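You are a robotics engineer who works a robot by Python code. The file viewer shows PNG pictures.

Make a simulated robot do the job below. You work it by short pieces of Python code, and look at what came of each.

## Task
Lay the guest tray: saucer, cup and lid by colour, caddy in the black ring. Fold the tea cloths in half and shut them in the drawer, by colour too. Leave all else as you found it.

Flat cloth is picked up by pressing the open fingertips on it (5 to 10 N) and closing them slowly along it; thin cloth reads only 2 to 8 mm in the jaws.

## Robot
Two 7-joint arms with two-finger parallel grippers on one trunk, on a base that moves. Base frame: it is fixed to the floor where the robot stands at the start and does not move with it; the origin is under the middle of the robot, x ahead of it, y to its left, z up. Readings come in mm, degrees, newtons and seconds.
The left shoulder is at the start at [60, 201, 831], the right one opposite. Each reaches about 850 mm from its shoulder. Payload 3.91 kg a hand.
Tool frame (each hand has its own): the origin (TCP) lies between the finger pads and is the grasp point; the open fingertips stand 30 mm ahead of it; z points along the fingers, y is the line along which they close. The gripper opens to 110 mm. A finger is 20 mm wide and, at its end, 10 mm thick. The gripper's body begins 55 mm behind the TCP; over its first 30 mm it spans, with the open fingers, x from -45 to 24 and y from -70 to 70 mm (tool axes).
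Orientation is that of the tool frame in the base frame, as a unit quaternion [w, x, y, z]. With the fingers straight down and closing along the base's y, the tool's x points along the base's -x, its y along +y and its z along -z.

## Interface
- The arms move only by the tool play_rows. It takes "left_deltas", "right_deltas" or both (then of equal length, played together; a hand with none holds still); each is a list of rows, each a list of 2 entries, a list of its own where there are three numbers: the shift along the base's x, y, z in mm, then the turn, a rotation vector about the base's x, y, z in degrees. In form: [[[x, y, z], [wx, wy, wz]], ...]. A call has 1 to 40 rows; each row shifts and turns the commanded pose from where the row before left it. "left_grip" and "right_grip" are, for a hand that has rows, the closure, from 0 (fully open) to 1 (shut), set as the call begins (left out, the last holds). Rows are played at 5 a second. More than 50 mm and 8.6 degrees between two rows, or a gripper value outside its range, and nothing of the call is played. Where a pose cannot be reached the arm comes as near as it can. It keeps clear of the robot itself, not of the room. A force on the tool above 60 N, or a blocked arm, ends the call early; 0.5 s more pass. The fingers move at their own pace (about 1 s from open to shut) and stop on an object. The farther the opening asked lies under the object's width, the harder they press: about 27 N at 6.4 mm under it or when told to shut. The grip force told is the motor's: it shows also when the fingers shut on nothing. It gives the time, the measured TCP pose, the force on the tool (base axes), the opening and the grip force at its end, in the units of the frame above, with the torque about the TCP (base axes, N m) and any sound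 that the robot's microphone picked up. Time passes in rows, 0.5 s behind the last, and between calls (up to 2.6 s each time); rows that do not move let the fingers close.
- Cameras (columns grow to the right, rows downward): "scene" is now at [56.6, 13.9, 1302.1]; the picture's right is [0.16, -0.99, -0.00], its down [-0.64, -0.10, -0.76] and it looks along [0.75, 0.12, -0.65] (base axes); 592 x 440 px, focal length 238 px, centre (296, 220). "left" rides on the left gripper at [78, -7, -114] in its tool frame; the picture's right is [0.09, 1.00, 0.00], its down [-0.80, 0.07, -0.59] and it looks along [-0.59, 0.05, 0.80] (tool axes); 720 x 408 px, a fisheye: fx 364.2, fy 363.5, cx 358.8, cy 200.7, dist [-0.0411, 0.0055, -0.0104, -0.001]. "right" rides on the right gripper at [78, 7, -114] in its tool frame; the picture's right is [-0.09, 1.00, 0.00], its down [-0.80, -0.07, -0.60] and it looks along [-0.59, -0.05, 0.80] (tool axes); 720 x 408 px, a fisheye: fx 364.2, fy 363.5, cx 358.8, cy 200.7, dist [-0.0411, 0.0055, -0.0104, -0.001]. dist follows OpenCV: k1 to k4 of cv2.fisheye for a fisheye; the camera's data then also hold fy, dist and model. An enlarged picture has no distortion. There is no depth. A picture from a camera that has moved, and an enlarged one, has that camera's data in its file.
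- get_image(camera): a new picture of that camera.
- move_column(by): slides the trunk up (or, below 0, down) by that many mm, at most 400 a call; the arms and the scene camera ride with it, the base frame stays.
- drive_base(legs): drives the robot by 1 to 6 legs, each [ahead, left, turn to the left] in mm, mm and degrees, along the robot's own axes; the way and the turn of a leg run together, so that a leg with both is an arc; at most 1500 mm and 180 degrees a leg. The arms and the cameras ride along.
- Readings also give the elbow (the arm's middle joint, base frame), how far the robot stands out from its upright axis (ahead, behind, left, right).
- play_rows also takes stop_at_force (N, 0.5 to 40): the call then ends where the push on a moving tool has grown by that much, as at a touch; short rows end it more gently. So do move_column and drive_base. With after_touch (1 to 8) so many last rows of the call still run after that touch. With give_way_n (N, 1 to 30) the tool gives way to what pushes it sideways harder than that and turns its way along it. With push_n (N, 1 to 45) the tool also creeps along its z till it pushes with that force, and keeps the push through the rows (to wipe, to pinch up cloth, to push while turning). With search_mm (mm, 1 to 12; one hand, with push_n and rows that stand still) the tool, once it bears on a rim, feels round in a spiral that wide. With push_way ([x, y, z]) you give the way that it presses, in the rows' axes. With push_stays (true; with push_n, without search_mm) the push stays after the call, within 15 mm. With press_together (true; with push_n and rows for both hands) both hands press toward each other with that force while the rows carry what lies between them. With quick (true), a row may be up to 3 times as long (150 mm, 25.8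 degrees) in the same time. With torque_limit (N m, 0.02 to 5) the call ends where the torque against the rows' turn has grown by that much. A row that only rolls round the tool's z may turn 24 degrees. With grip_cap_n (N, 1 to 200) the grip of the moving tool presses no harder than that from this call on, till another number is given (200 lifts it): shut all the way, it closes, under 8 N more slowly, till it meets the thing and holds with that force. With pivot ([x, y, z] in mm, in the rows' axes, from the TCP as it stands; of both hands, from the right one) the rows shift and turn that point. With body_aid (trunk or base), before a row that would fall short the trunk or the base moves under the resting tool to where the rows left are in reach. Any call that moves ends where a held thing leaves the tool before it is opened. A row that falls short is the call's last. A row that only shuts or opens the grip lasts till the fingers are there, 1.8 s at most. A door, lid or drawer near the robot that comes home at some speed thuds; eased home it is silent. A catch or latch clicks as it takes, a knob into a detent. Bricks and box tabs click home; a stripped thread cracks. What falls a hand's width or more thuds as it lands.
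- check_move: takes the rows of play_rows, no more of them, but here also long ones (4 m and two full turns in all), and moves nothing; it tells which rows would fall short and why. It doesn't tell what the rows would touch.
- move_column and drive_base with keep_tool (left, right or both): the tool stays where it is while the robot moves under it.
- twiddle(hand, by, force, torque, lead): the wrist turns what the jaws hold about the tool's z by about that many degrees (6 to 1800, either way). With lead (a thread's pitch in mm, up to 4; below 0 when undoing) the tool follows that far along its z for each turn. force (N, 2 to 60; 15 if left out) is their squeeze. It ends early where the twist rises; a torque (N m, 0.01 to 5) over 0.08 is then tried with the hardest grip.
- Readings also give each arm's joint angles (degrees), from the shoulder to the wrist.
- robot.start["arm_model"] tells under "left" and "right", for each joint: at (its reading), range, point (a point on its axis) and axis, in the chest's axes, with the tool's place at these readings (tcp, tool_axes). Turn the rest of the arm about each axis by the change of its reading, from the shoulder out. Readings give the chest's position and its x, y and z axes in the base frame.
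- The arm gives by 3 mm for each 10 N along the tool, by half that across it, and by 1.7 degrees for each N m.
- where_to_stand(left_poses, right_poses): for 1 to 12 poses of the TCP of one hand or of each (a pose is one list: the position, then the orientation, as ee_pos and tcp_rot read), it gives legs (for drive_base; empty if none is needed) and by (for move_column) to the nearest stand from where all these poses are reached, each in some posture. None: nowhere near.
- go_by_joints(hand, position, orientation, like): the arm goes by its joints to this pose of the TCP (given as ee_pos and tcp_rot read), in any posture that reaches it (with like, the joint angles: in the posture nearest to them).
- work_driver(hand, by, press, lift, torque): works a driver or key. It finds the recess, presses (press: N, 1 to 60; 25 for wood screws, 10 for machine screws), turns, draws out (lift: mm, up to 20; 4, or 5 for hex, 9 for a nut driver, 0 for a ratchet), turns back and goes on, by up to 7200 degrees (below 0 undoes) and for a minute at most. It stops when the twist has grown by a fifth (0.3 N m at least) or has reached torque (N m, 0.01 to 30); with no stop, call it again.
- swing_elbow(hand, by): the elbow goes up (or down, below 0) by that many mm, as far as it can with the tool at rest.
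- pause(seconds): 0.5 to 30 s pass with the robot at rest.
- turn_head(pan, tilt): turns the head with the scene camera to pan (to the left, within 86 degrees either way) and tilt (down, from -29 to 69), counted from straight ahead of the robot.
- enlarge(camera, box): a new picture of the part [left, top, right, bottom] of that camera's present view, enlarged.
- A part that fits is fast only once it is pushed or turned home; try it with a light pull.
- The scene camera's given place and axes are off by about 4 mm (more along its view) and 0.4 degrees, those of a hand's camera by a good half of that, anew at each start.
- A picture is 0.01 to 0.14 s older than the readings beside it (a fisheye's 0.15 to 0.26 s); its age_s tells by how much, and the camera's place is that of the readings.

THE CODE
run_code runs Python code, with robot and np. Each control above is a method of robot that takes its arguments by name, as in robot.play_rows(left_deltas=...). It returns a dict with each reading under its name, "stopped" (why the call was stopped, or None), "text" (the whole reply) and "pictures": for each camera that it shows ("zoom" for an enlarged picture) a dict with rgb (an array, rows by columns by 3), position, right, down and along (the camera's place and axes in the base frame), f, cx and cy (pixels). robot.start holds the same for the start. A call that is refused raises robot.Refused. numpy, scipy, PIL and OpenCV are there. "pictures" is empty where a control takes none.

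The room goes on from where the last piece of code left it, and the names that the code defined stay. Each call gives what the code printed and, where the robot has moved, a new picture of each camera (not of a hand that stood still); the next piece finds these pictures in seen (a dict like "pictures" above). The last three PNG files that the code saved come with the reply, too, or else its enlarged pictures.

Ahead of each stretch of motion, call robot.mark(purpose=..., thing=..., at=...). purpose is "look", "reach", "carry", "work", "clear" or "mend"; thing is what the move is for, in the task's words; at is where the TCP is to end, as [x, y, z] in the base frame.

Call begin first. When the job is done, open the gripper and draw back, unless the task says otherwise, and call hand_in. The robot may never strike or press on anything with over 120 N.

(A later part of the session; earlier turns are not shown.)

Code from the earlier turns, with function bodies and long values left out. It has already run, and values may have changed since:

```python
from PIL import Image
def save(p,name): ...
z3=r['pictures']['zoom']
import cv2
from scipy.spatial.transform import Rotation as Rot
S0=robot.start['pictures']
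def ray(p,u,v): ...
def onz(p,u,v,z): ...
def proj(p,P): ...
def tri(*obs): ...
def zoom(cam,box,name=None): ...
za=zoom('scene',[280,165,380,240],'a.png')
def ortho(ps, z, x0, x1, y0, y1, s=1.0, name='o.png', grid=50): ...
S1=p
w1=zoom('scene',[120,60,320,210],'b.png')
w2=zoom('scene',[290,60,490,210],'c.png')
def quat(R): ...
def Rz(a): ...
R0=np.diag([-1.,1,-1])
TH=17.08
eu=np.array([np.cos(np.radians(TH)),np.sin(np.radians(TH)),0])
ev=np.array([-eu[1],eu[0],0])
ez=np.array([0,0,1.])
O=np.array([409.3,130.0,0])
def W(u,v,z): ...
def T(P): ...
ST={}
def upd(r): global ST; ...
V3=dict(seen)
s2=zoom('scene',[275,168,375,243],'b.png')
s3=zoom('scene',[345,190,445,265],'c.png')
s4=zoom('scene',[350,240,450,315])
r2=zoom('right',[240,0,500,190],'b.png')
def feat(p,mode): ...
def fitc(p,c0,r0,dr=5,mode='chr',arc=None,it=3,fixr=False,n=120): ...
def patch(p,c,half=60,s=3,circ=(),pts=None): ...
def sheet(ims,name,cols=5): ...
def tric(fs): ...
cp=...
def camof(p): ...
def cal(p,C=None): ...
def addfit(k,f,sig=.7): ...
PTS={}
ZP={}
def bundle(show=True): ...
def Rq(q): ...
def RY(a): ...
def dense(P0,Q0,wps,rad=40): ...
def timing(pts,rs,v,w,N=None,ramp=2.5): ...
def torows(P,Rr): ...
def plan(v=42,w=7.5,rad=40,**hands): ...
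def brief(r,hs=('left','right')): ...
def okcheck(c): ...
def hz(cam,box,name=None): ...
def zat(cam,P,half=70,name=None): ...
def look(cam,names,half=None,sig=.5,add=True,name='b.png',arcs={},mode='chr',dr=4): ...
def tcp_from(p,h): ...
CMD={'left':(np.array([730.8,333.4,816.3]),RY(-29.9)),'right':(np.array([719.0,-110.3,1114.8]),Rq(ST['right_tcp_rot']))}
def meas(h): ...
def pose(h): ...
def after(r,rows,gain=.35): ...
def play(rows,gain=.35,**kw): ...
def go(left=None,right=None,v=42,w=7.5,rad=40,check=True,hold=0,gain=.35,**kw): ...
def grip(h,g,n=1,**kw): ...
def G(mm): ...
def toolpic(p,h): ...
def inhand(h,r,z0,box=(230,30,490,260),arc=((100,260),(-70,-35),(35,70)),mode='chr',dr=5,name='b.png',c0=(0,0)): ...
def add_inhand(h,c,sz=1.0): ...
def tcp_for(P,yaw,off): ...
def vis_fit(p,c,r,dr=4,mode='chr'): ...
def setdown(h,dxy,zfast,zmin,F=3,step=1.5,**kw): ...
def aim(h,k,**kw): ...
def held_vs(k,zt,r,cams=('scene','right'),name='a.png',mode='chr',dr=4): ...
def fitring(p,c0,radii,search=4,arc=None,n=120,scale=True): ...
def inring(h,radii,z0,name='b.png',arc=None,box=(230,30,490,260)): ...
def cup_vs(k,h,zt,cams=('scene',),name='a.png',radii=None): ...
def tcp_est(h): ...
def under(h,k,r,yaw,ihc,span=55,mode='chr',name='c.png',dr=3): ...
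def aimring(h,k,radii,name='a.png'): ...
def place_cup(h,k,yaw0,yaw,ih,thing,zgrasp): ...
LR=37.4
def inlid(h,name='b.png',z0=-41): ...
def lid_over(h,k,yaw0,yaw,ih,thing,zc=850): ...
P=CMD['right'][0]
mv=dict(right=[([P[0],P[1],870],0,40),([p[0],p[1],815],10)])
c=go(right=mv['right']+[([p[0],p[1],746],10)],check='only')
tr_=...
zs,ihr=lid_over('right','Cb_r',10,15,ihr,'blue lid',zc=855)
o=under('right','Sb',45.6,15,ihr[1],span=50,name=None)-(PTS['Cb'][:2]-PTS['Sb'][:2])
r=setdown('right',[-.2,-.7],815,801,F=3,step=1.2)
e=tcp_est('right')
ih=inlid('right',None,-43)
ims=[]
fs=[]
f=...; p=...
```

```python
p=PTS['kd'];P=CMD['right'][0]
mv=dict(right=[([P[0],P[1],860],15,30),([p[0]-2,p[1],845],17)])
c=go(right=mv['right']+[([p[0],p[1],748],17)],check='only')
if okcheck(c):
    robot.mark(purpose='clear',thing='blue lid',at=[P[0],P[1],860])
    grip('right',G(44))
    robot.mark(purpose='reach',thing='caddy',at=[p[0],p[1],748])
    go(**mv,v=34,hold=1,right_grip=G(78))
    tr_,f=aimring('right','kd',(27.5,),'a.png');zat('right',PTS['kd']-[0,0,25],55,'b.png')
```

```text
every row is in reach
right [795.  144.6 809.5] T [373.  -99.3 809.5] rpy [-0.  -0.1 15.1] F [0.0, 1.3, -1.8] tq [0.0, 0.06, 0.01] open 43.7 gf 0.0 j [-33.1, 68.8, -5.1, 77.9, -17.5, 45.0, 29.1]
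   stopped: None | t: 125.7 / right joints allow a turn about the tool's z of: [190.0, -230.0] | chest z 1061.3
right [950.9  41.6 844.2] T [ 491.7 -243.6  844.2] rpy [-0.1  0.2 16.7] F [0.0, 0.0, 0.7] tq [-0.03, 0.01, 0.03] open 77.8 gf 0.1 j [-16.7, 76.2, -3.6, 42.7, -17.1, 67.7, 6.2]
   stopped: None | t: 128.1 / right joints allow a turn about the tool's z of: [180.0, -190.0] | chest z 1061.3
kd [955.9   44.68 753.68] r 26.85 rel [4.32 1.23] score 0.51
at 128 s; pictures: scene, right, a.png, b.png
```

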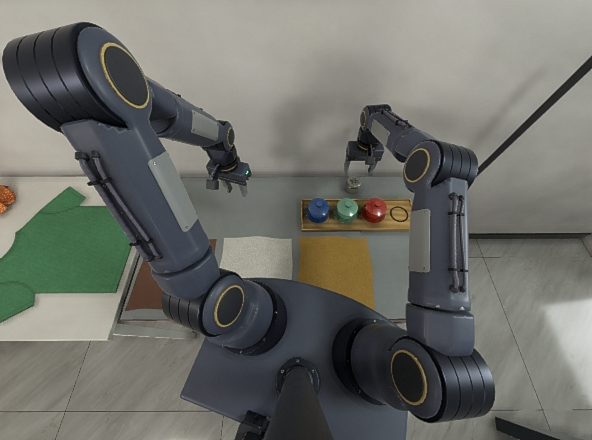

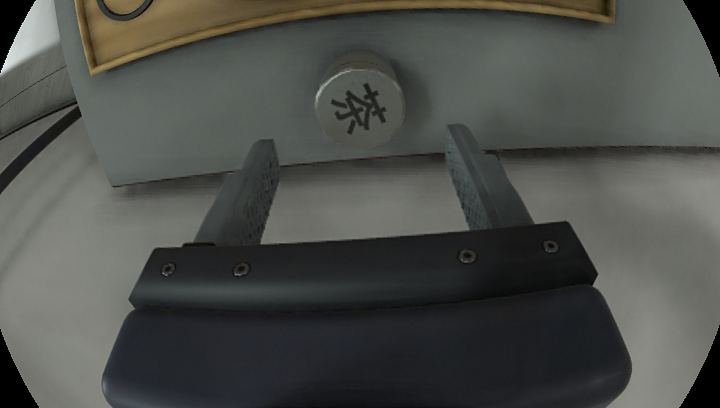

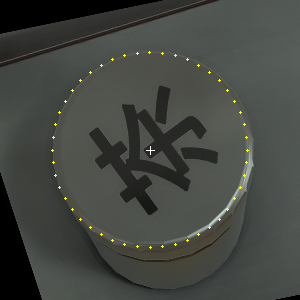

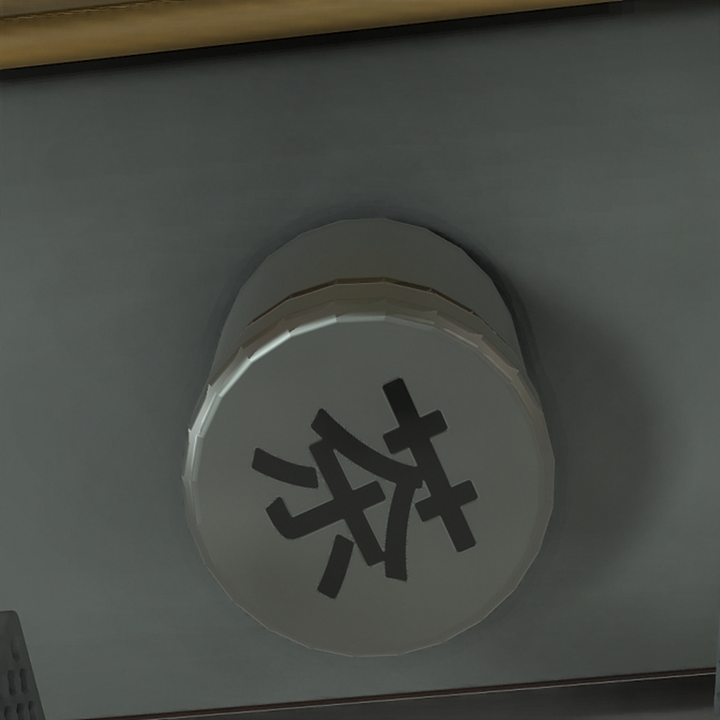

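```python
tr_=tr_+[-.4,-.6]
r=go(right=[([tr_[0],tr_[1],810],17),([tr_[0],tr_[1],747],17)],v=26)
assert not r['stopped'] and np.linalg.norm(r['right_force'])<3
grip('right',1,grip_cap_n=16);zg=tcp_est('right');print(zg)
pk=toolpic(hz('right',(250,60,470,260),'a.png'),'right')
sheet([patch(pk,[0,0,7],45,5,[27.5,25]),patch(pk,[0,0,-47],45,5,[27,25])],'b.png')
```

```text
right [954.2  42.  745.8] T [ 495.  -244.2  745.8] rpy [-0.1  0.2 17.2] F [-0.1, -0.4, -0.2] tq [0.02, 0.02, -0.02] open 77.8 gf 0.1 j [-13.6, 88.0, -4.2, 35.9, -17.5, 62.1, 4.9]
   stopped: None | t: 130.0 / right joints allow a turn about the tool's z of: [180.0, -180.0] | chest z 1061.3
right [954.   41.9 746.3] T [ 494.8 -244.2  746.3] rpy [-0.1  0.1 17.2] F [0.1, 0.0, 0.5] tq [-0.01, 0.0, -0.01] open 54.7 gf 15.4 j [-13.6, 87.8, -4.3, 36.3, -17.6, 61.9, 5.1]
   stopped: None | t: 131.7 / right joints allow a turn about the tool's z of: [180.0, -180.0] | chest z 1061.3
[955.05  42.33 746.19]
at 132 s; pictures: scene, right, a.png, b.png
```

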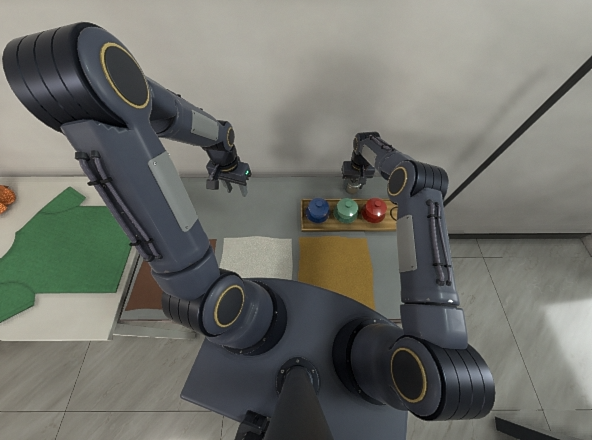

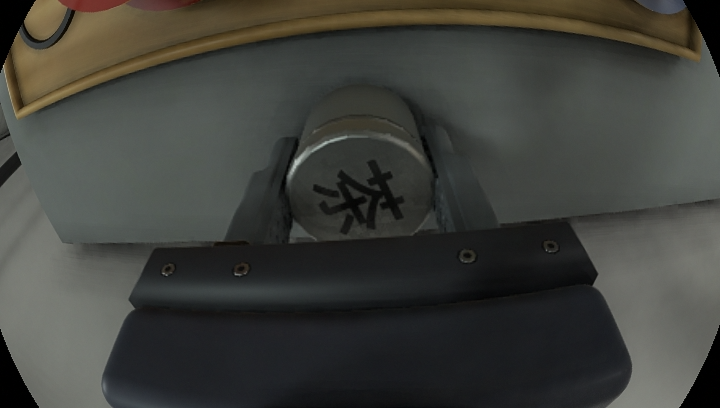

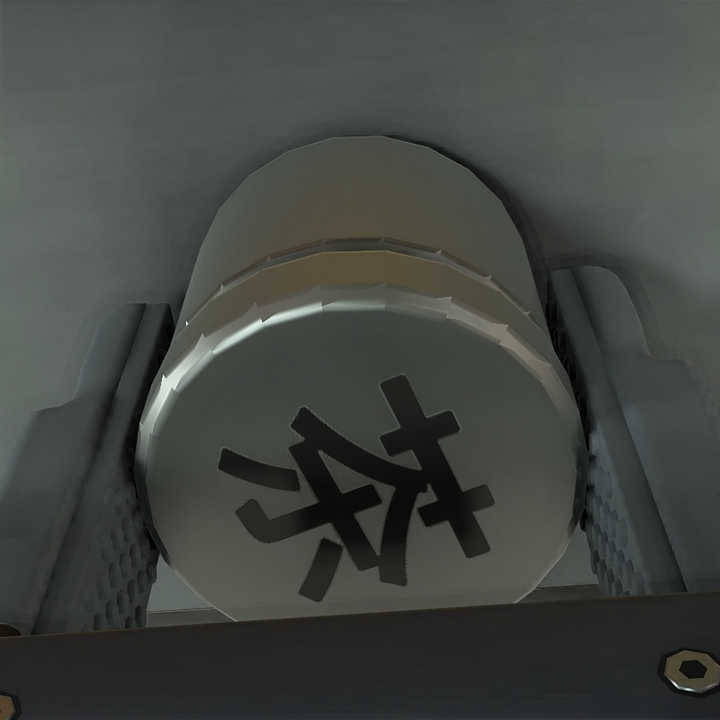

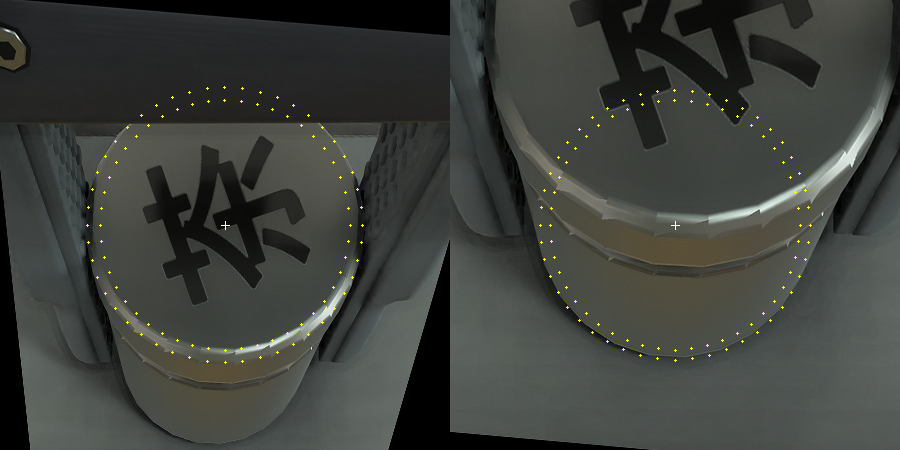

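```python
t=tcp_for(PTS['tk']+[2.3,-.3,0],-10,np.array([.7,0]));P=CMD['right'][0]
robot.mark(purpose='carry',thing='caddy',at=[t[0],t[1],754])
go(right=[([P[0],P[1],856],17,30),([t[0],t[1],856],-10,30),([t[0],t[1],768],-10)],v=36,hold=1)
e=tcp_est('right');print(e,e[:2]-t)
p=cal(hz('right',(260,20,460,200),'c.png'));P,Q=tcp_from(p,'right');obj=P+Q@R0@np.array([.7,0,-46.5])
f=fitring(p,PTS['tk'],(28.7,34.2),arc=((120,220),),scale=False);print(f['c'],f['score'],obj,'off',obj[:2]-f['c'][:2])
s=cal(zat('scene',PTS['tk']+[0,0,15],55,'b.png'))
sheet([patch(p,f['c'],50,4,f['radii']),patch(s,PTS['tk'],50,4,f['radii']),patch(s,np.r_[PTS['tk'][:2],obj[2]+1],50,4,[27])],'a.png')
```

```text
right [ 886.5 -152.   767.8] T [ 373.3 -409.7  767.8] rpy [-0.5  0.2 -9.9] F [0.0, 0.3, -0.9] tq [0.04, 0.03, 0.01] open 54.7 gf 14.7 j [-1.6, 64.0, -12.0, 73.1, -14.1, 43.1, 16.4]
   stopped: None | t: 135.7 / right joints allow a turn about the tool's z of: [190.0, -210.0] | chest z 1061.6
[ 885.94 -152.38  768.56] [0.06 0.85]
[ 885.31 -152.67  708.7 ] 0.8893625594008138 [ 885.86 -153.02  722.82] off [ 0.55 -0.35]
at 136 s; pictures: scene, right, c.png, b.png, a.png
```

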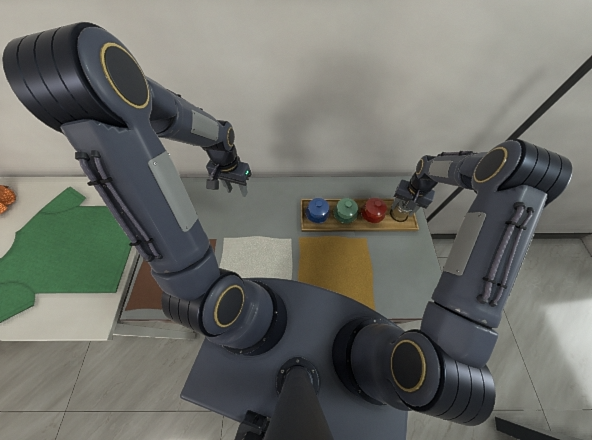

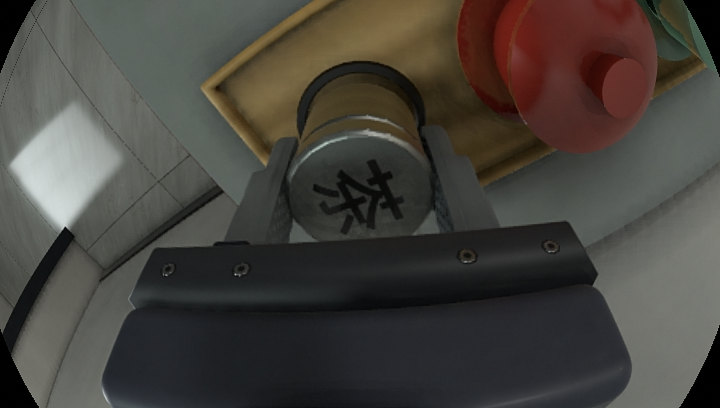

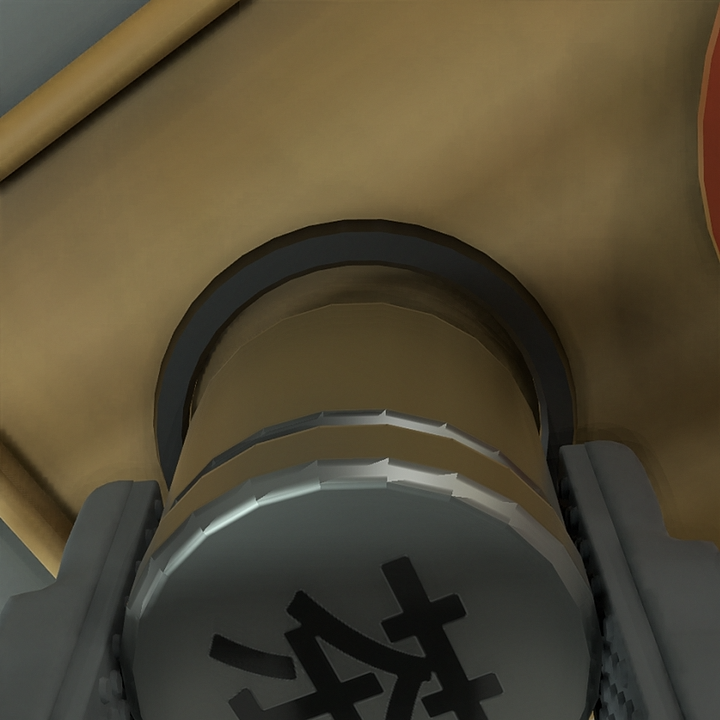

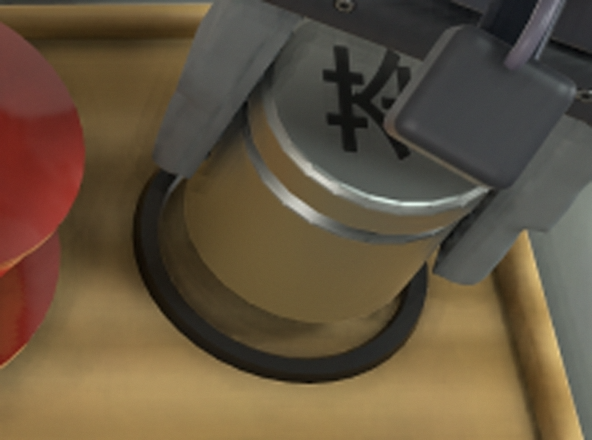

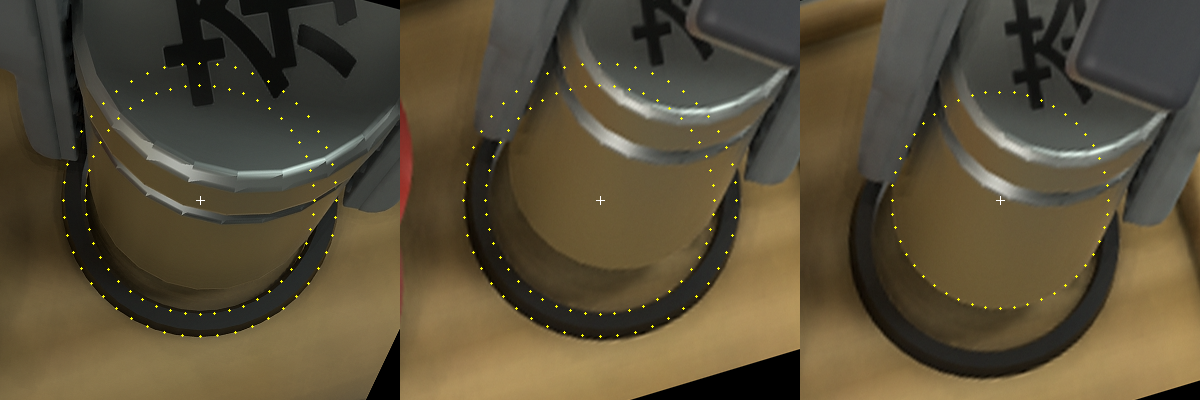

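```python
r=setdown('right',[-.3,.2],759,747,F=4,step=1.3);e=tcp_est('right');print(e)
hz('right',(260,20,460,200),'c.png');zat('scene',PTS['tk']+[0,0,15],55,'b.png');
```

```text
right [ 886.4 -152.   755.8] T [ 373.2 -409.7  755.8] rpy [-0.4  0.1 -9.8] F [0.0, 0.2, -2.0] tq [0.03, -0.01, 0.01] open 54.7 gf 15.5 j [-1.1, 65.6, -12.0, 72.3, -14.1, 42.1, 16.3]
   stopped: stopped in row 8 (right hand): the force on the tool changed by as much as was asked; the commanded pose now lies on the row's line, as far along as the tool got | t: 137.7 / right joints allow a turn about the tool's z of: [190.0, -210.0] / stopped in row 8 (right hand): the force on the tool changed by as much as was asked; the commanded pose now lies on the row's line, as far along as the tool got | chest z 1061.6
[ 886.1  -152.27  756.49]
at 138 s; pictures: scene, right, c.png, b.png
```

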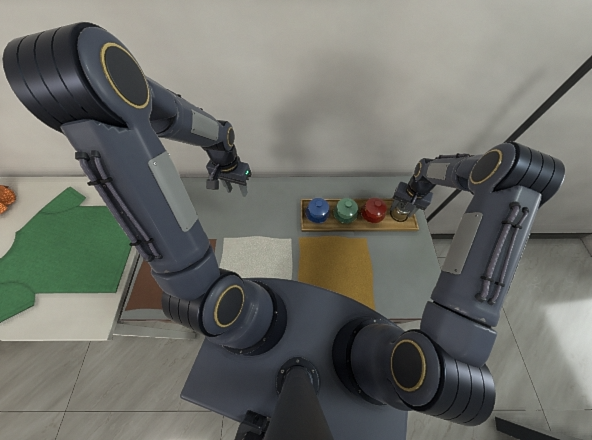

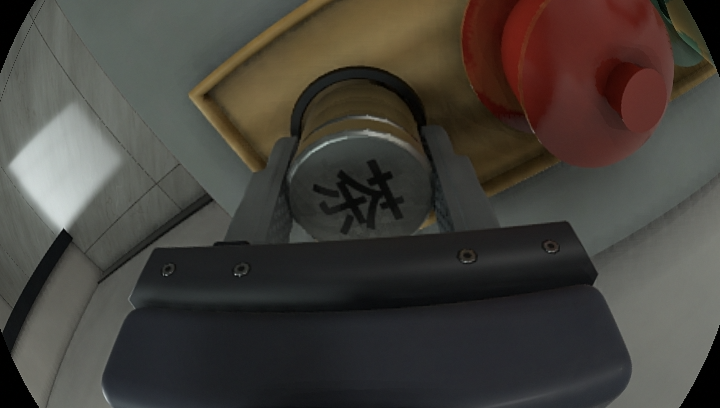

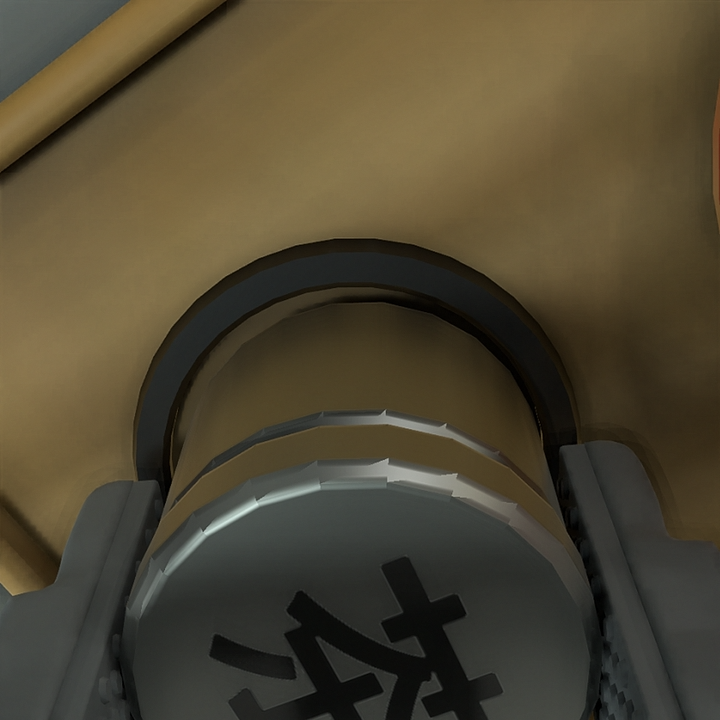

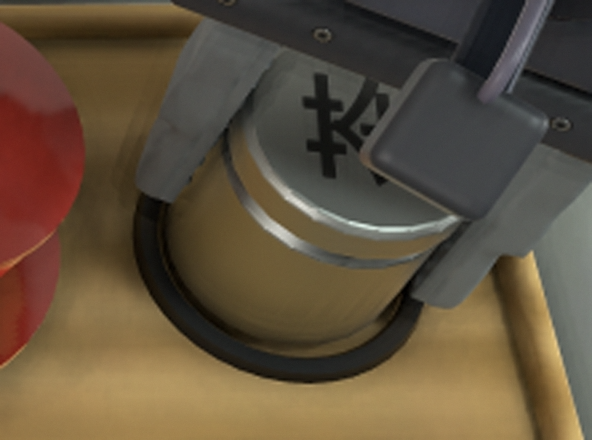

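```python
rows=[[[-.75,.12,0],[0,0,0]]]*2+[[[0,0,-1.],[0,0,0]]]*7
r=play({'right_deltas':rows},stop_at_force=4);e=tcp_est('right');print(e)
hz('right',(260,20,460,200),'c.png');zat('scene',PTS['tk']+[0,0,15],55,'b.png');
```

```text
right [ 884.7 -152.2  756.2] T [ 371.5 -409.4  756.2] rpy [-0.4  0.1 -9.9] F [1.1, -1.5, -0.1] tq [-0.07, -0.05, -0.01] open 54.7 gf 15.6 j [-1.2, 65.3, -12.1, 73.0, -14.1, 41.8, 16.4]
   stopped: stopped in row 5 (right hand): the force on the tool changed by as much as was asked; the commanded pose now lies on the row's line, as far along as the tool got | t: 139.1 / right joints allow a turn about the tool's z of: [190.0, -210.0] / stopped in row 5 (right hand): the force on the tool changed by as much as was asked; the commanded pose now lies on the row's line, as far along as the tool got | chest z 1061.6
[ 884.63 -152.14  756.02]
at 139 s; pictures: scene, c.png, b.png
```

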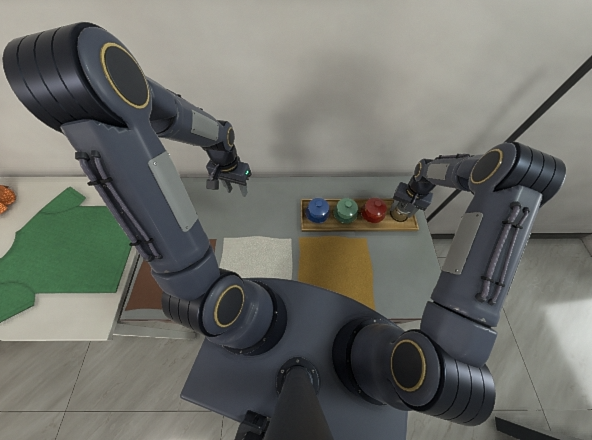

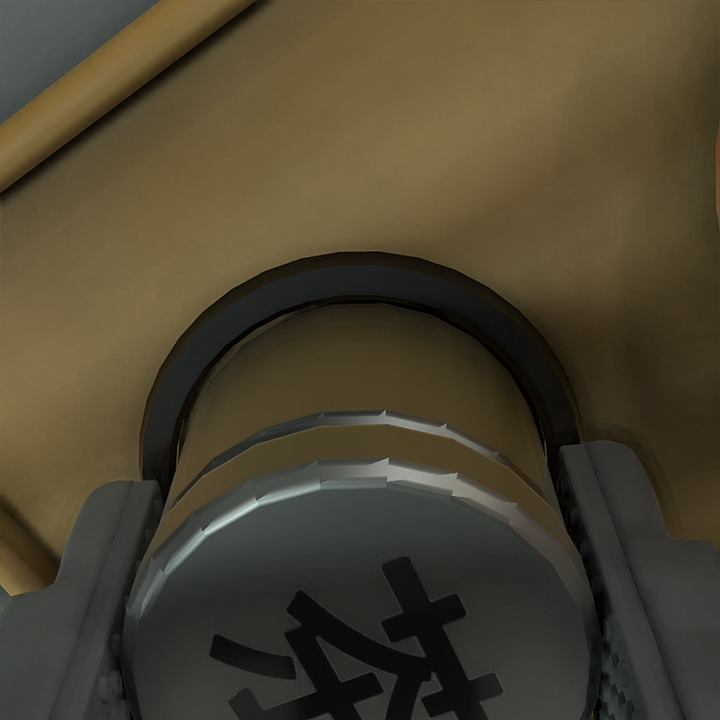

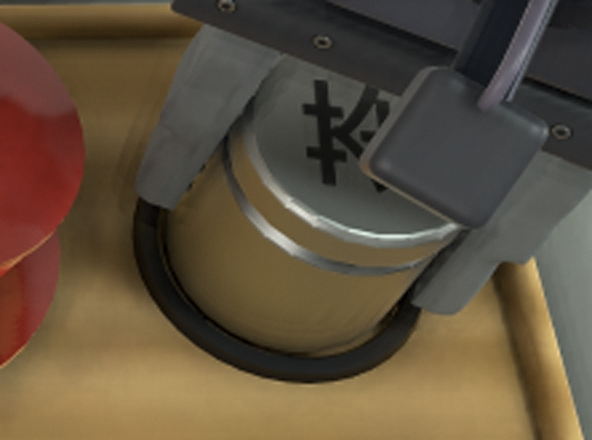

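```python
pk=toolpic(hz('right',(260,20,460,200)),'right')
f=fitring(pk,[0,0,-46],(28.7,34.15),arc=((95,265),),search=2.4);o=pk['position'];c=o+(f['c']-o)*34.15/f['r'];print(f['c'],f['r'],c)
f2=fitring(pk,[0,0,-46.5],(26.3,),arc=((120,240),),search=1.6,scale=False);print(f2['c'])
sheet([patch(pk,f['c'],45,6,f['radii']),patch(pk,f2['c'],45,6,f2['radii'])],'a.png')
# tray floor height from its inner corners, seen from several sides
for p,n in((s3,'b.png'),(r2,'c.png')):
    Image.fromarray(patch(cal(p),W(371,-410,707),80,4,[])).save(n)
```

```text
[  0.7   -0.07 -46.  ] 34.288712275362805 [  0.38  -0.04 -45.35]
[ -0.99  -0.49 -46.5 ]
at 139 s; pictures: a.png, b.png, c.png
```

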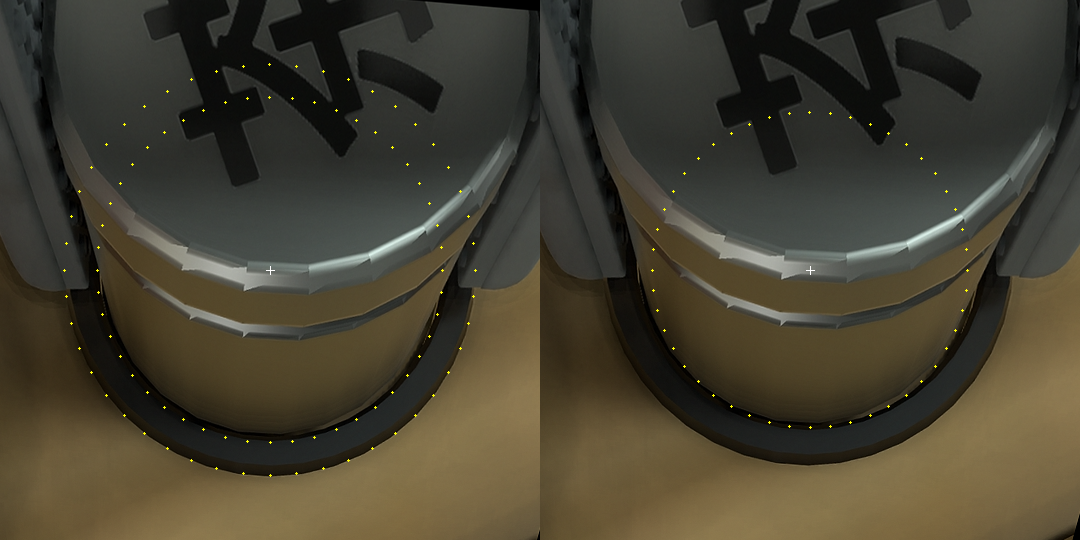

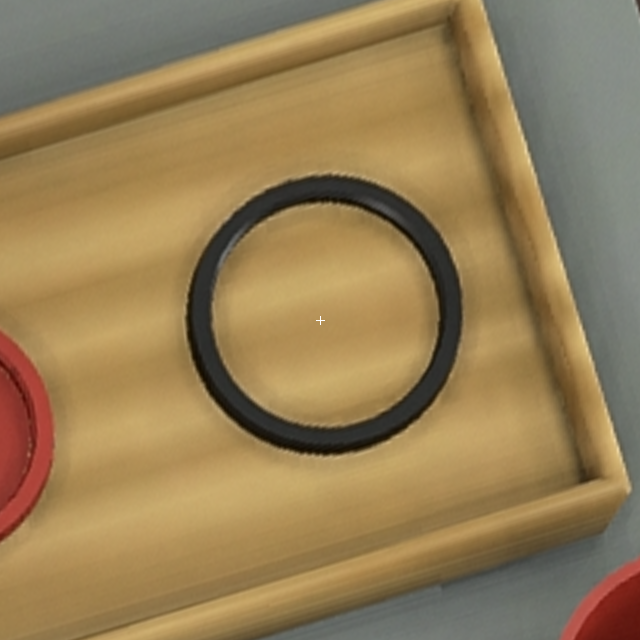

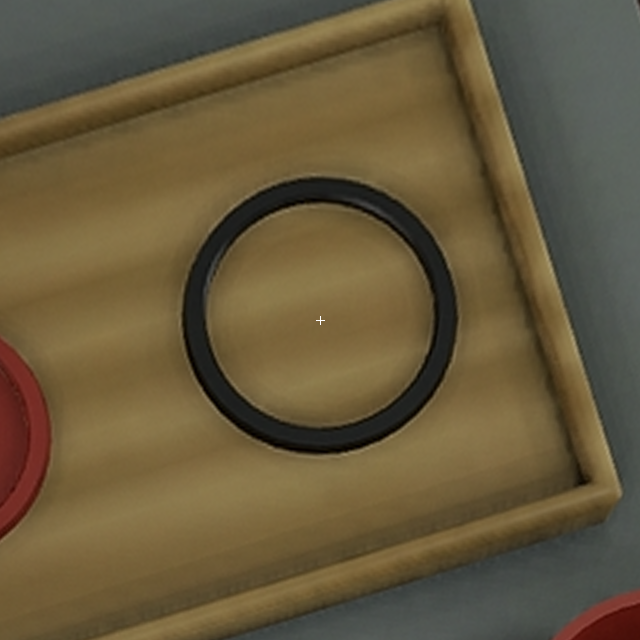

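```python
h_l=tri((cal(S1),273.5,215.5),(cal(S0['right']),646,24),(cal(z3),287,295))[0];h_r=tri((cal(S1),315,215.5),(cal(S0['right']),575,39),(cal(z3),350,288))[0];print(T(h_l),T(h_r))
print('post roots',T(tri((cal(S0['right']),648,48),(cal(z3),285.5,279),(cal(w1),455,429))[0]),T(tri((cal(S0['right']),578,65),(cal(z3),349.5,271),(cal(w2),76,429))[0]))
def front(p,u0,v0,v1,z0,z1,s=1.2):
    H=int((z1-z0)*s);Wd=int((v1-v0)*s);Z,V=np.meshgrid(z1-(np.arange(H)+.5)/s,v1-(np.arange(Wd)+.5)/s,indexing='ij')
    P=O+u0*eu+V.ravel()[:,None]*ev+Z.ravel()[:,None]*ez;uv=proj(p,P).reshape(H,Wd,2).astype(np.float32)
    w=cv2.remap(np.ascontiguousarray(p['rgb']),uv[...,0],uv[...,1],cv2.INTER_CUBIC);return (255*(w/255.)**.6).astype(np.uint8)
sheet([front(cal(p),10,-560,560,520,740) for p in(z3,S0['right'],S1)],'a.png',1)
BASE=lambda:np.array(ST['robot x, y, heading'],float)
def to_now(P,Q,stand):
    b=BASE();A=Rz(b[2]-TH-(stand[2] if len(stand)>2 else 0));return [np.r_[b[:2],0]+A@(np.array(P)-W(stand[0],stand[1],0)),A@Q]
def RT(yaw,tilt=0):
    """tool down at table-relative yaw, then fingertips swung toward +u by tilt"""
    return Rot.from_rotvec(-np.radians(tilt)*ev).as_matrix()@RY(TH+yaw)
def longrows(h,wps,n=4):
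    P,Q=CMD[h];rows=[]
    for P1,Q1 in wps:
        w=np.degrees(Rot.from_matrix(Q1@Q.T).as_rotvec());rows+=[[[float(x) for x in(P1-P)/n],[float(x) for x in w/n]]]*n;P,Q=np.array(P1),Q1
    return rows
print(RT(90,30)[:,2]@eu)
for st in((-450,390),(-500,390),(-520,300)):
  for yaw in(90,-90):
    wps=[(CMD['right'][0]+[0,0,130],CMD['right'][1])]+[to_now(P,Q,st) for P,Q in((W(-90,0,900),RT(yaw/2,15)),(W(-80,0,730),RT(yaw,30)),(W(-46,0,646),RT(yaw,30)),(W(-200,0,646),RT(yaw,30)),(W(-330,0,646),RT(yaw,30)))]
    print(st,yaw,robot.check_move(right_deltas=longrows('right',wps))['text'])
```

```text
[-32.78  76.29 624.54] [-31.   -50.66 619.64]
post roots [  3.1   77.84 620.77] [  2.88 -53.15 620.99]
0.4999999999999999
(-450, 390) 90 every row is in reach
(-450, 390) -90 every row is in reach
(-500, 390) 90 every row is in reach
(-500, 390) -90 every row is in reach
(-520, 300) 90 every row is in reach
(-520, 300) -90 every row is in reach
at 139 s; pictures: scene, a.png
```

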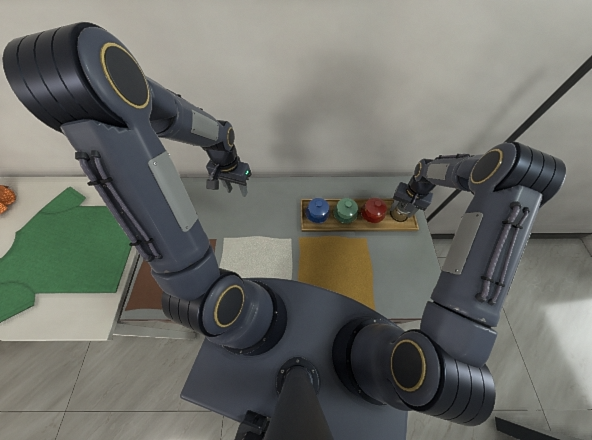

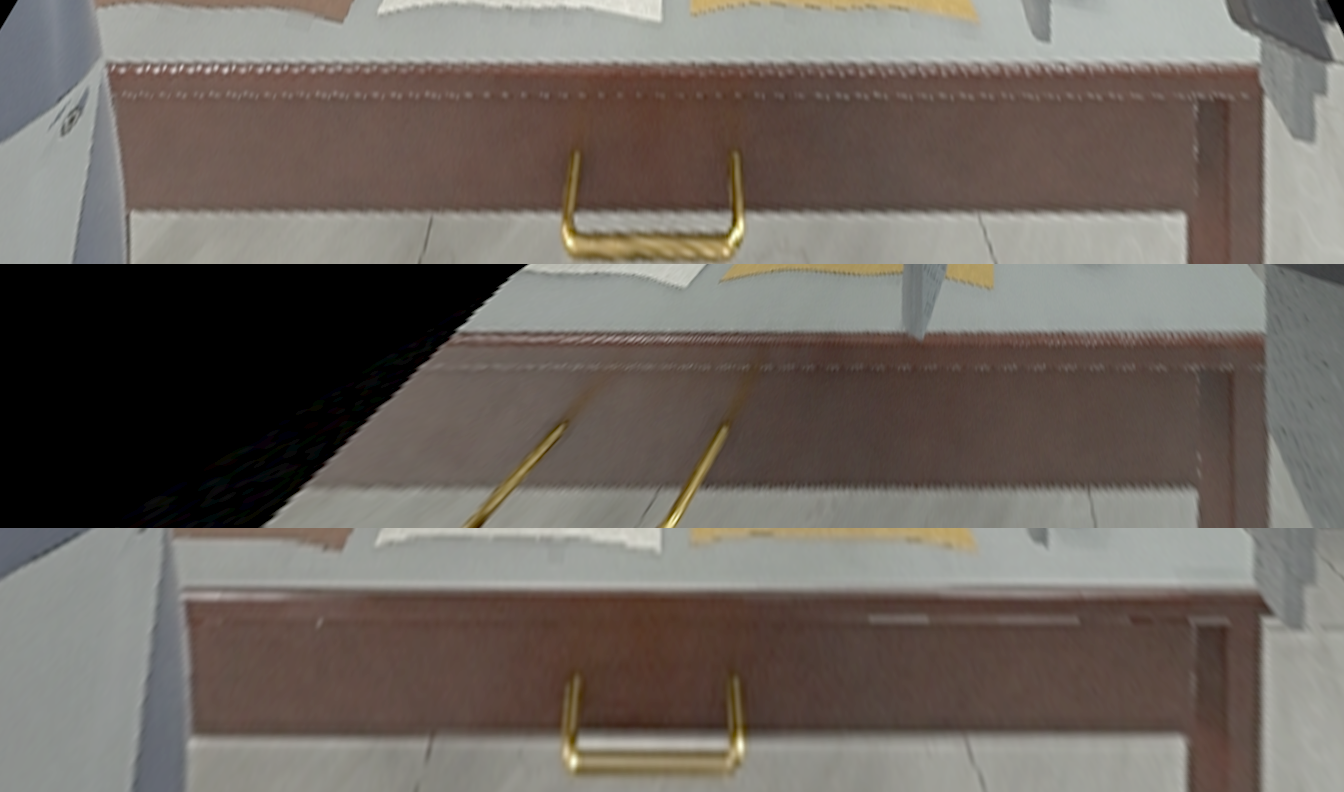

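```python
SB=(-480,390)
robot.mark(purpose='clear',thing='caddy',at=[690,-300,890])
grip('right',G(70))
P=CMD['right'][0];P1,Q1=to_now(W(-110,12,880),RT(90,20),SB);print(P1)
go(right=[([P[0],P[1],875],-10,40),(P1,Q1)],w=8)
ims=[]
for k,z,r in(('Cb',767.6,LR),('Cg',767.6,LR),('Cr',767.6,LR)):
    c=np.r_[PTS[k][:2],z];p=cal(zat('scene',c,60));f=fitc(p,c,r,dr=3);kn=fitring(p,np.r_[f['c'][:2],z+21.5],(11,),search=2.4,scale=False);print(k,f['c'][:2]-c[:2],f['r'],'knob',kn['c'][:2]-f['c'][:2])
c=np.r_[PTS['tk'][:2],761];f=fitring(cal(zat('scene',c,50)),c,(27.6,),search=3.2);print('caddy',f['c']-c,f['r'])
zoom('scene',[292,180,428,250],'a.png');zat('scene',PTS['tk']+[0,0,20],60,'b.png');
```

```text
right [ 882.8 -152.2  756.2] T [ 369.7 -408.8  756.2] rpy [-0.5  0.1 -9.9] F [0.3, 0.2, 0.0] tq [0.01, 0.01, -0.02] open 70.0 gf 0.1 j [-1.4, 65.2, -12.2, 73.4, -14.2, 41.6, 16.6]
   stopped: None | t: 140.3 / right joints allow a turn about the tool's z of: [190.0, -210.0] | chest z 1061.6
[ 675.92 -310.83  880.  ]
right [ 674.6 -312.2  881.9] T [ 123.7 -500.6  881.9] rpy [-19.7  -0.1  89.6] F [-0.1, -0.1, 0.3] tq [-0.01, -0.01, -0.01] open 70.0 gf 0.1 j [45.7, 17.3, 12.3, 126.0, -40.1, 12.1, -90.5]
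   stopped: None | t: 144.4 / right joints allow a turn about the tool's z of: [360.0, -110.0] | chest z 1062.5
Cb [-0.65 -0.34] 37.159551622071305 knob [-0.48  0.1 ]
Cg [-0.95 -0.56] 37.159709632635916 knob [-0.67  0.21]
Cr [0.98 0.27] 37.09654152935386 knob [-0.66  0.29]
caddy [ 0.2 -0.8  0. ] 27.777927750386436
at 144 s; pictures: scene, right, a.png, b.png
```

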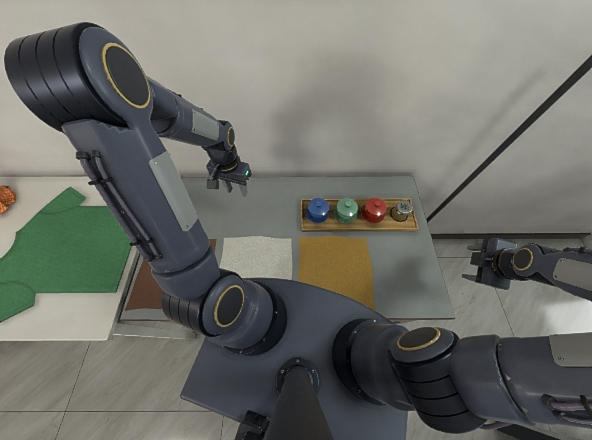

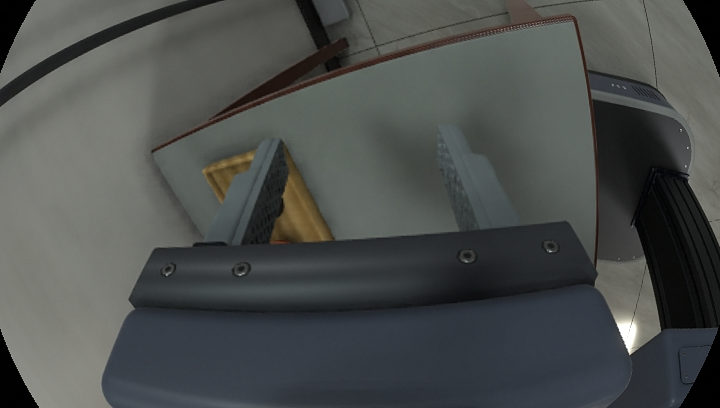

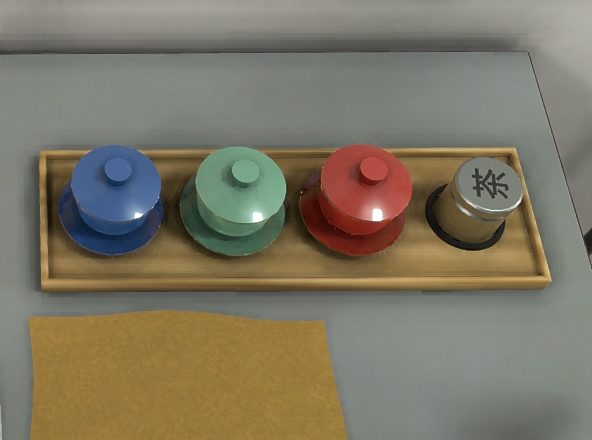

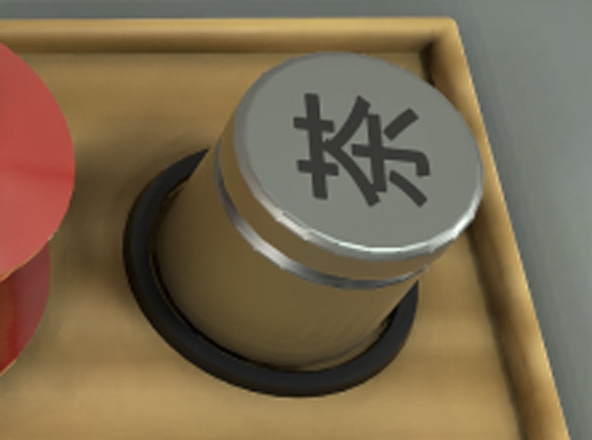

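```python
def leg_to(u,v,hd=0):
    b=BASE();th=TH+hd-b[2];d=W(u,v,0)[:2]-b[:2];a=np.radians(th)/2
    l=Rz(-b[2]-th/2)[:2,:2]@d/(np.sinc(a/np.pi));return [float(l[0]),float(l[1]),float(th)]
def drive(u,v,hd=0,**kw):
    l=leg_to(u,v,hd);r=upd(robot.drive_base(legs=[l],**kw))
    for h in('left','right'): CMD[h]=meas(h)
    b=BASE();print('leg',np.round(l,1),'-> base T',T([b[0],b[1],0]),'hd',b[2]-TH);brief(r);return r
print(BASE(),ST['right_elbow'],ST['stands out'])
robot.mark(purpose='reach',thing='drawer handle',at=[float(x) for x in W(-110,12,880)])
drive(*SB)
upd(robot.turn_head(pan=-12,tilt=62));
```

```text
[307.9  69.1  -0.3] [439.7, -309.0, 1340.4] [448.0, 287.0, 386.0, 484.0]
leg [-425.8  359.8   17.4] -> base T [-484.46  387.48    0.  ] hd 0.7200000000000024
left [113.3 793.5 902.6] T [-88.1 721.2 902.6] rpy [ 0.1 -0.  17.7] F [-0.1, -0.6, 0.5] tq [0.02, 0.0, 0.0] open 42.0 gf 0.0 j [-1.8, 25.1, -23.6, 112.1, -14.8, 38.8, -8.2]
right [299.4 104.6 880.5] T [-112.5    8.   880.5] rpy [-19.5  -0.2 107.5] F [0.7, 0.6, -0.4] tq [0.01, -0.03, 0.0] open 70.0 gf 0.0 j [45.5, 17.4, 12.2, 125.9, -40.2, 12.2, -90.4]
   stopped: None | t: 147.7 | chest z 1061.7
at 149 s; pictures: scene, right, left
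```

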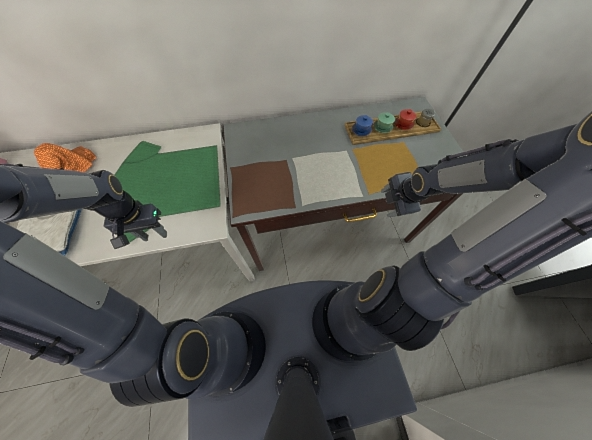

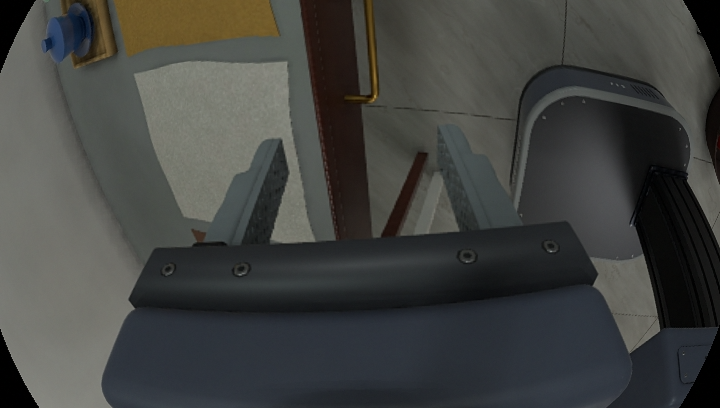

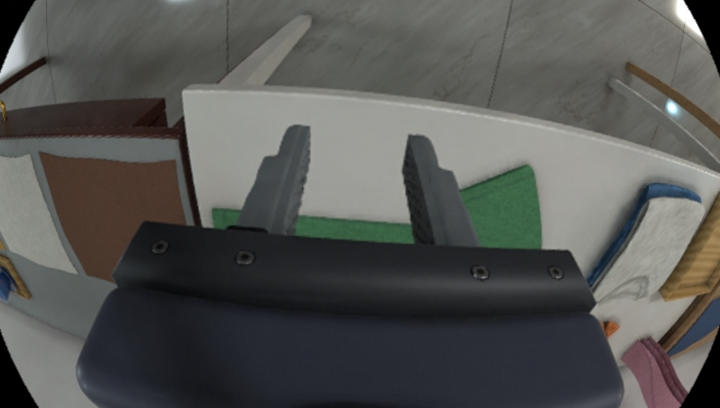

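```python
V5=dict(seen);V5['left']['cam']='left';V5['right']['cam']='right'
e1=zoom('scene',[370,250,592,440],'a.png');e2=zoom('scene',[200,140,400,290],'b.png')
e3=hz('right',[290,0,430,130],'c.png')
sc=cal(V5['scene']);print(sc['position'],T(sc['position']))
for u,v in((400,418),(405,438),(515,287),(517,296),(592,298),(592,272)): print(u,v,T(onz(sc,u,v,0)))
```

```text
[-127.34  356.9  1503.75] [-446.33  374.51 1503.75]
400 418 [-856.18  -66.69    0.  ]
405 438 [-932.02  -60.49    0.  ]
515 287 [ -391.93 -1019.38     0.  ]
517 296 [-442.89 -998.02   -0.  ]
592 298 [ -541.66 -1437.07     0.  ]
592 272 [ -402.45 -1559.43     0.  ]
at 149 s; pictures: a.png, b.png, c.png
```

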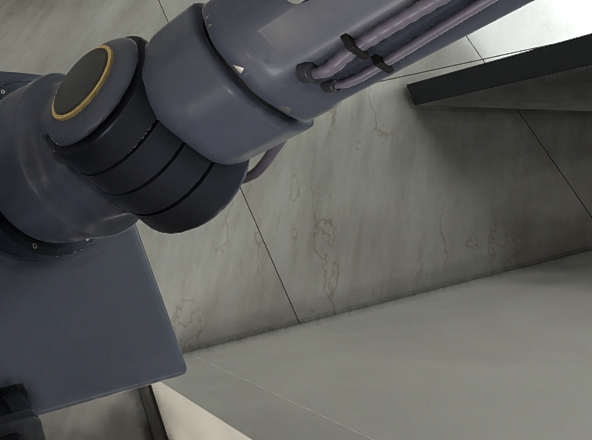

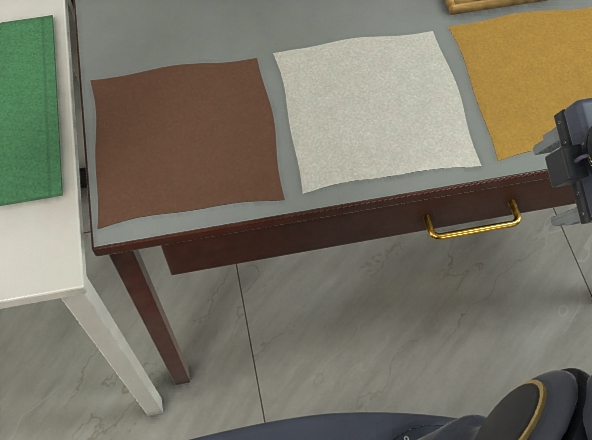

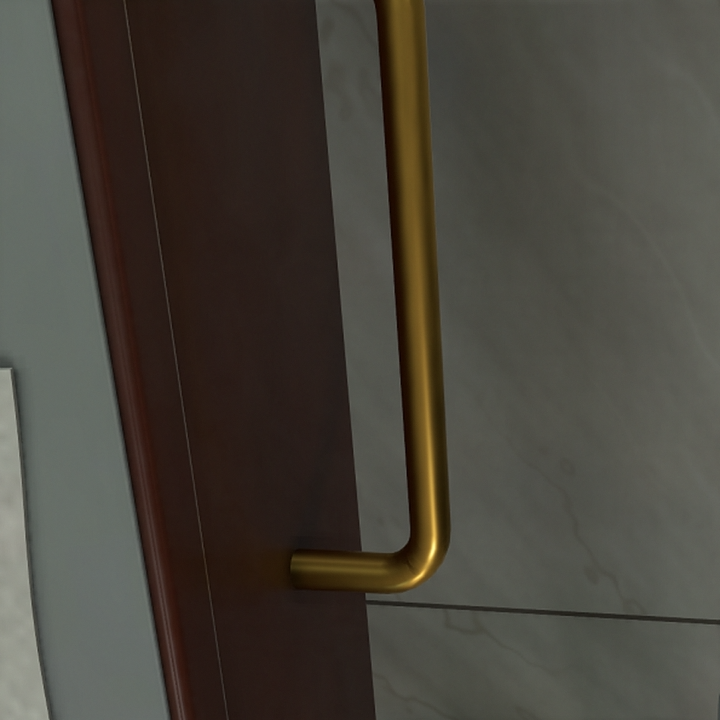

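```python
p=cal(e1)
for u,v in((186,353),(300,323),(590,251),(140,388),(152,438),(406,86),(412,106),(590,35)): print(u,v,T(onz(p,u,v,0)))
p=cal(e2)
print('white table corner',tri((p,86,286),(cal(V5['left']),184,88)),T(tri((p,86,286),(cal(V5['left']),184,88))[0]),'leg foot',T(onz(p,163,412,0)))
print('table front left',T(onz(p,93,247,699.5)),'drawer front left',T(tri((p,171,274),(cal(V5['left']),165,98))[0]))
print('post root',T(tri((p,427,215),(cal(e3),292,570))[0]),'bend',T(tri((p,434,235),(cal(e3),422,565))[0]), 'bar pt', T(tri((p,518,219),(cal(S0['right']),575,39),(cal(z3),350,288))[0]))
CL={'brown':[(98,227),(284,200),(257,58),(91,80)],'white':[(302,193),(482,166),(433,31),(273,53)]}
for k,l in CL.items(): print(k,[T(onz(p,u,v,700))[:2].round(1) for u,v in l])
print([T(PTS[k]).round(1) for k in cp])
for z in(617,621,625): print(z,[T(onz(cal(e3),u,v,z)).round(1) for u,v in((404,20),(430,500),(379,20),(428,20))],[T(onz(p,u,v,z)).round(1) for u,v in((445,235),(510,222))])
```

```text
186 353 [-814.24 -174.47    0.  ]
300 323 [-812.91 -447.97   -0.  ]
590 251 [ -816.92 -1190.24     0.  ]
140 388 [-851.71  -51.98    0.  ]
152 438 [-933.41  -44.75    0.  ]
406 86 [-388.92 -998.97    0.  ]
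412 106 [-438.69 -982.82    0.  ]
590 35 [ -362.28 -1588.92     0.  ]
white table corner (array([194.44, 642.13, 702.42]), [2.1, 2.1]) [-54.97 552.65 702.42] leg foot [-37.29 564.28   0.  ]
table front left [  2.44 540.79 699.5 ] drawer front left [  2.94 457.21 577.29]
post root [  3.38  77.47 623.38] bend [-29.29  76.04 620.16] bar pt [-30.3  -50.37 619.66]
brown [array([ 30.5, 532.3]), array([ 23.3, 284.6]), array([275.4, 276.5]), array([281.6, 524.9])]
white [array([ 29.3, 258.7]), array([23.5,  6.9]), array([275.8,   0.6]), array([280.4, 251. ])]
[array([ 28. , -17.4, 700.1]), array([  23. , -266.2,  699.9]), array([ 22.8,   8.4, 700.1]), array([275.3,   0.4, 700. ]), array([280.1, 250.4, 700. ]), array([274.6, 275.8, 700. ]), array([279.9, -25.6, 700. ]), array([ 275.2, -275.4,  699.9])]
617 [array([-31.7, -37.4, 617. ]), array([-31.4,  61. , 617. ]), array([-26.3, -37.7, 617. ]), array([-36.9, -37.2, 617. ])] [array([-30.8,  59.5, 617. ]), array([-28.6, -39.5, 617. ])]
621 [array([-33.1, -37.8, 621. ]), array([-32.7,  59.6, 621. ]), array([-27.8, -38.1, 621. ]), array([-38.2, -37.5, 621. ])] [array([-32.6,  60.9, 621. ]), array([-30.5, -37.6, 621. ])]
625 [array([-34.5, -38.1, 625. ]), array([-34.1,  58.2, 625. ]), array([-29.2, -38.4, 625. ]), array([-39.5, -37.9, 625. ])] [array([-34.5,  62.3, 625. ]), array([-32.4, -35.7, 625. ])]
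at 149 s; pictures: none, as the robot has not moved
```

```python
Qh=RT(90,30);zt=Qh[:,2];bar=W(-33,12.5,621)
Pg=bar-17*zt
robot.mark(purpose='reach',thing='drawer handle',at=[float(x) for x in Pg])
go(right=[(Pg-130*zt,Qh,50),(Pg-45*zt,Qh)],right_grip=G(30),v=36,hold=1)
ph=cal(hz('right',[260,40,460,240],'a.png'));print(T(tcp_est('right')),T(Pg-45*zt))
im=np.array(ph['rgb']).copy()
for v in np.arange(-40,70,10):
    for du in(-5.2,5.2):
        n=Qh[:,1];uv=proj(ph,W(-32,v,621)+du*n)[0];cv2.circle(im,(int(uv[0]),int(uv[1])),2,(0,255,255),-1)
Image.fromarray(im).save('a.png');zat('scene',bar,110,'b.png');
```

```text
right [345.3 123.6 675.5] T [-63.1  12.7 675.5] rpy [-29.9  -0.1 107.1] F [-0.8, -0.5, 0.8] tq [-0.01, -0.03, 0.0] open 29.6 gf 0.0 j [25.6, 62.3, -21.1, 110.9, -33.2, -33.7, -89.7]
   stopped: None | t: 151.2 / right joints allow a turn about the tool's z of: [360.0, -150.0] | chest z 1061.7
[-62.96  13.36 675.09] [-64.    12.5  674.69]
at 151 s; pictures: scene, right, a.png, b.png
```

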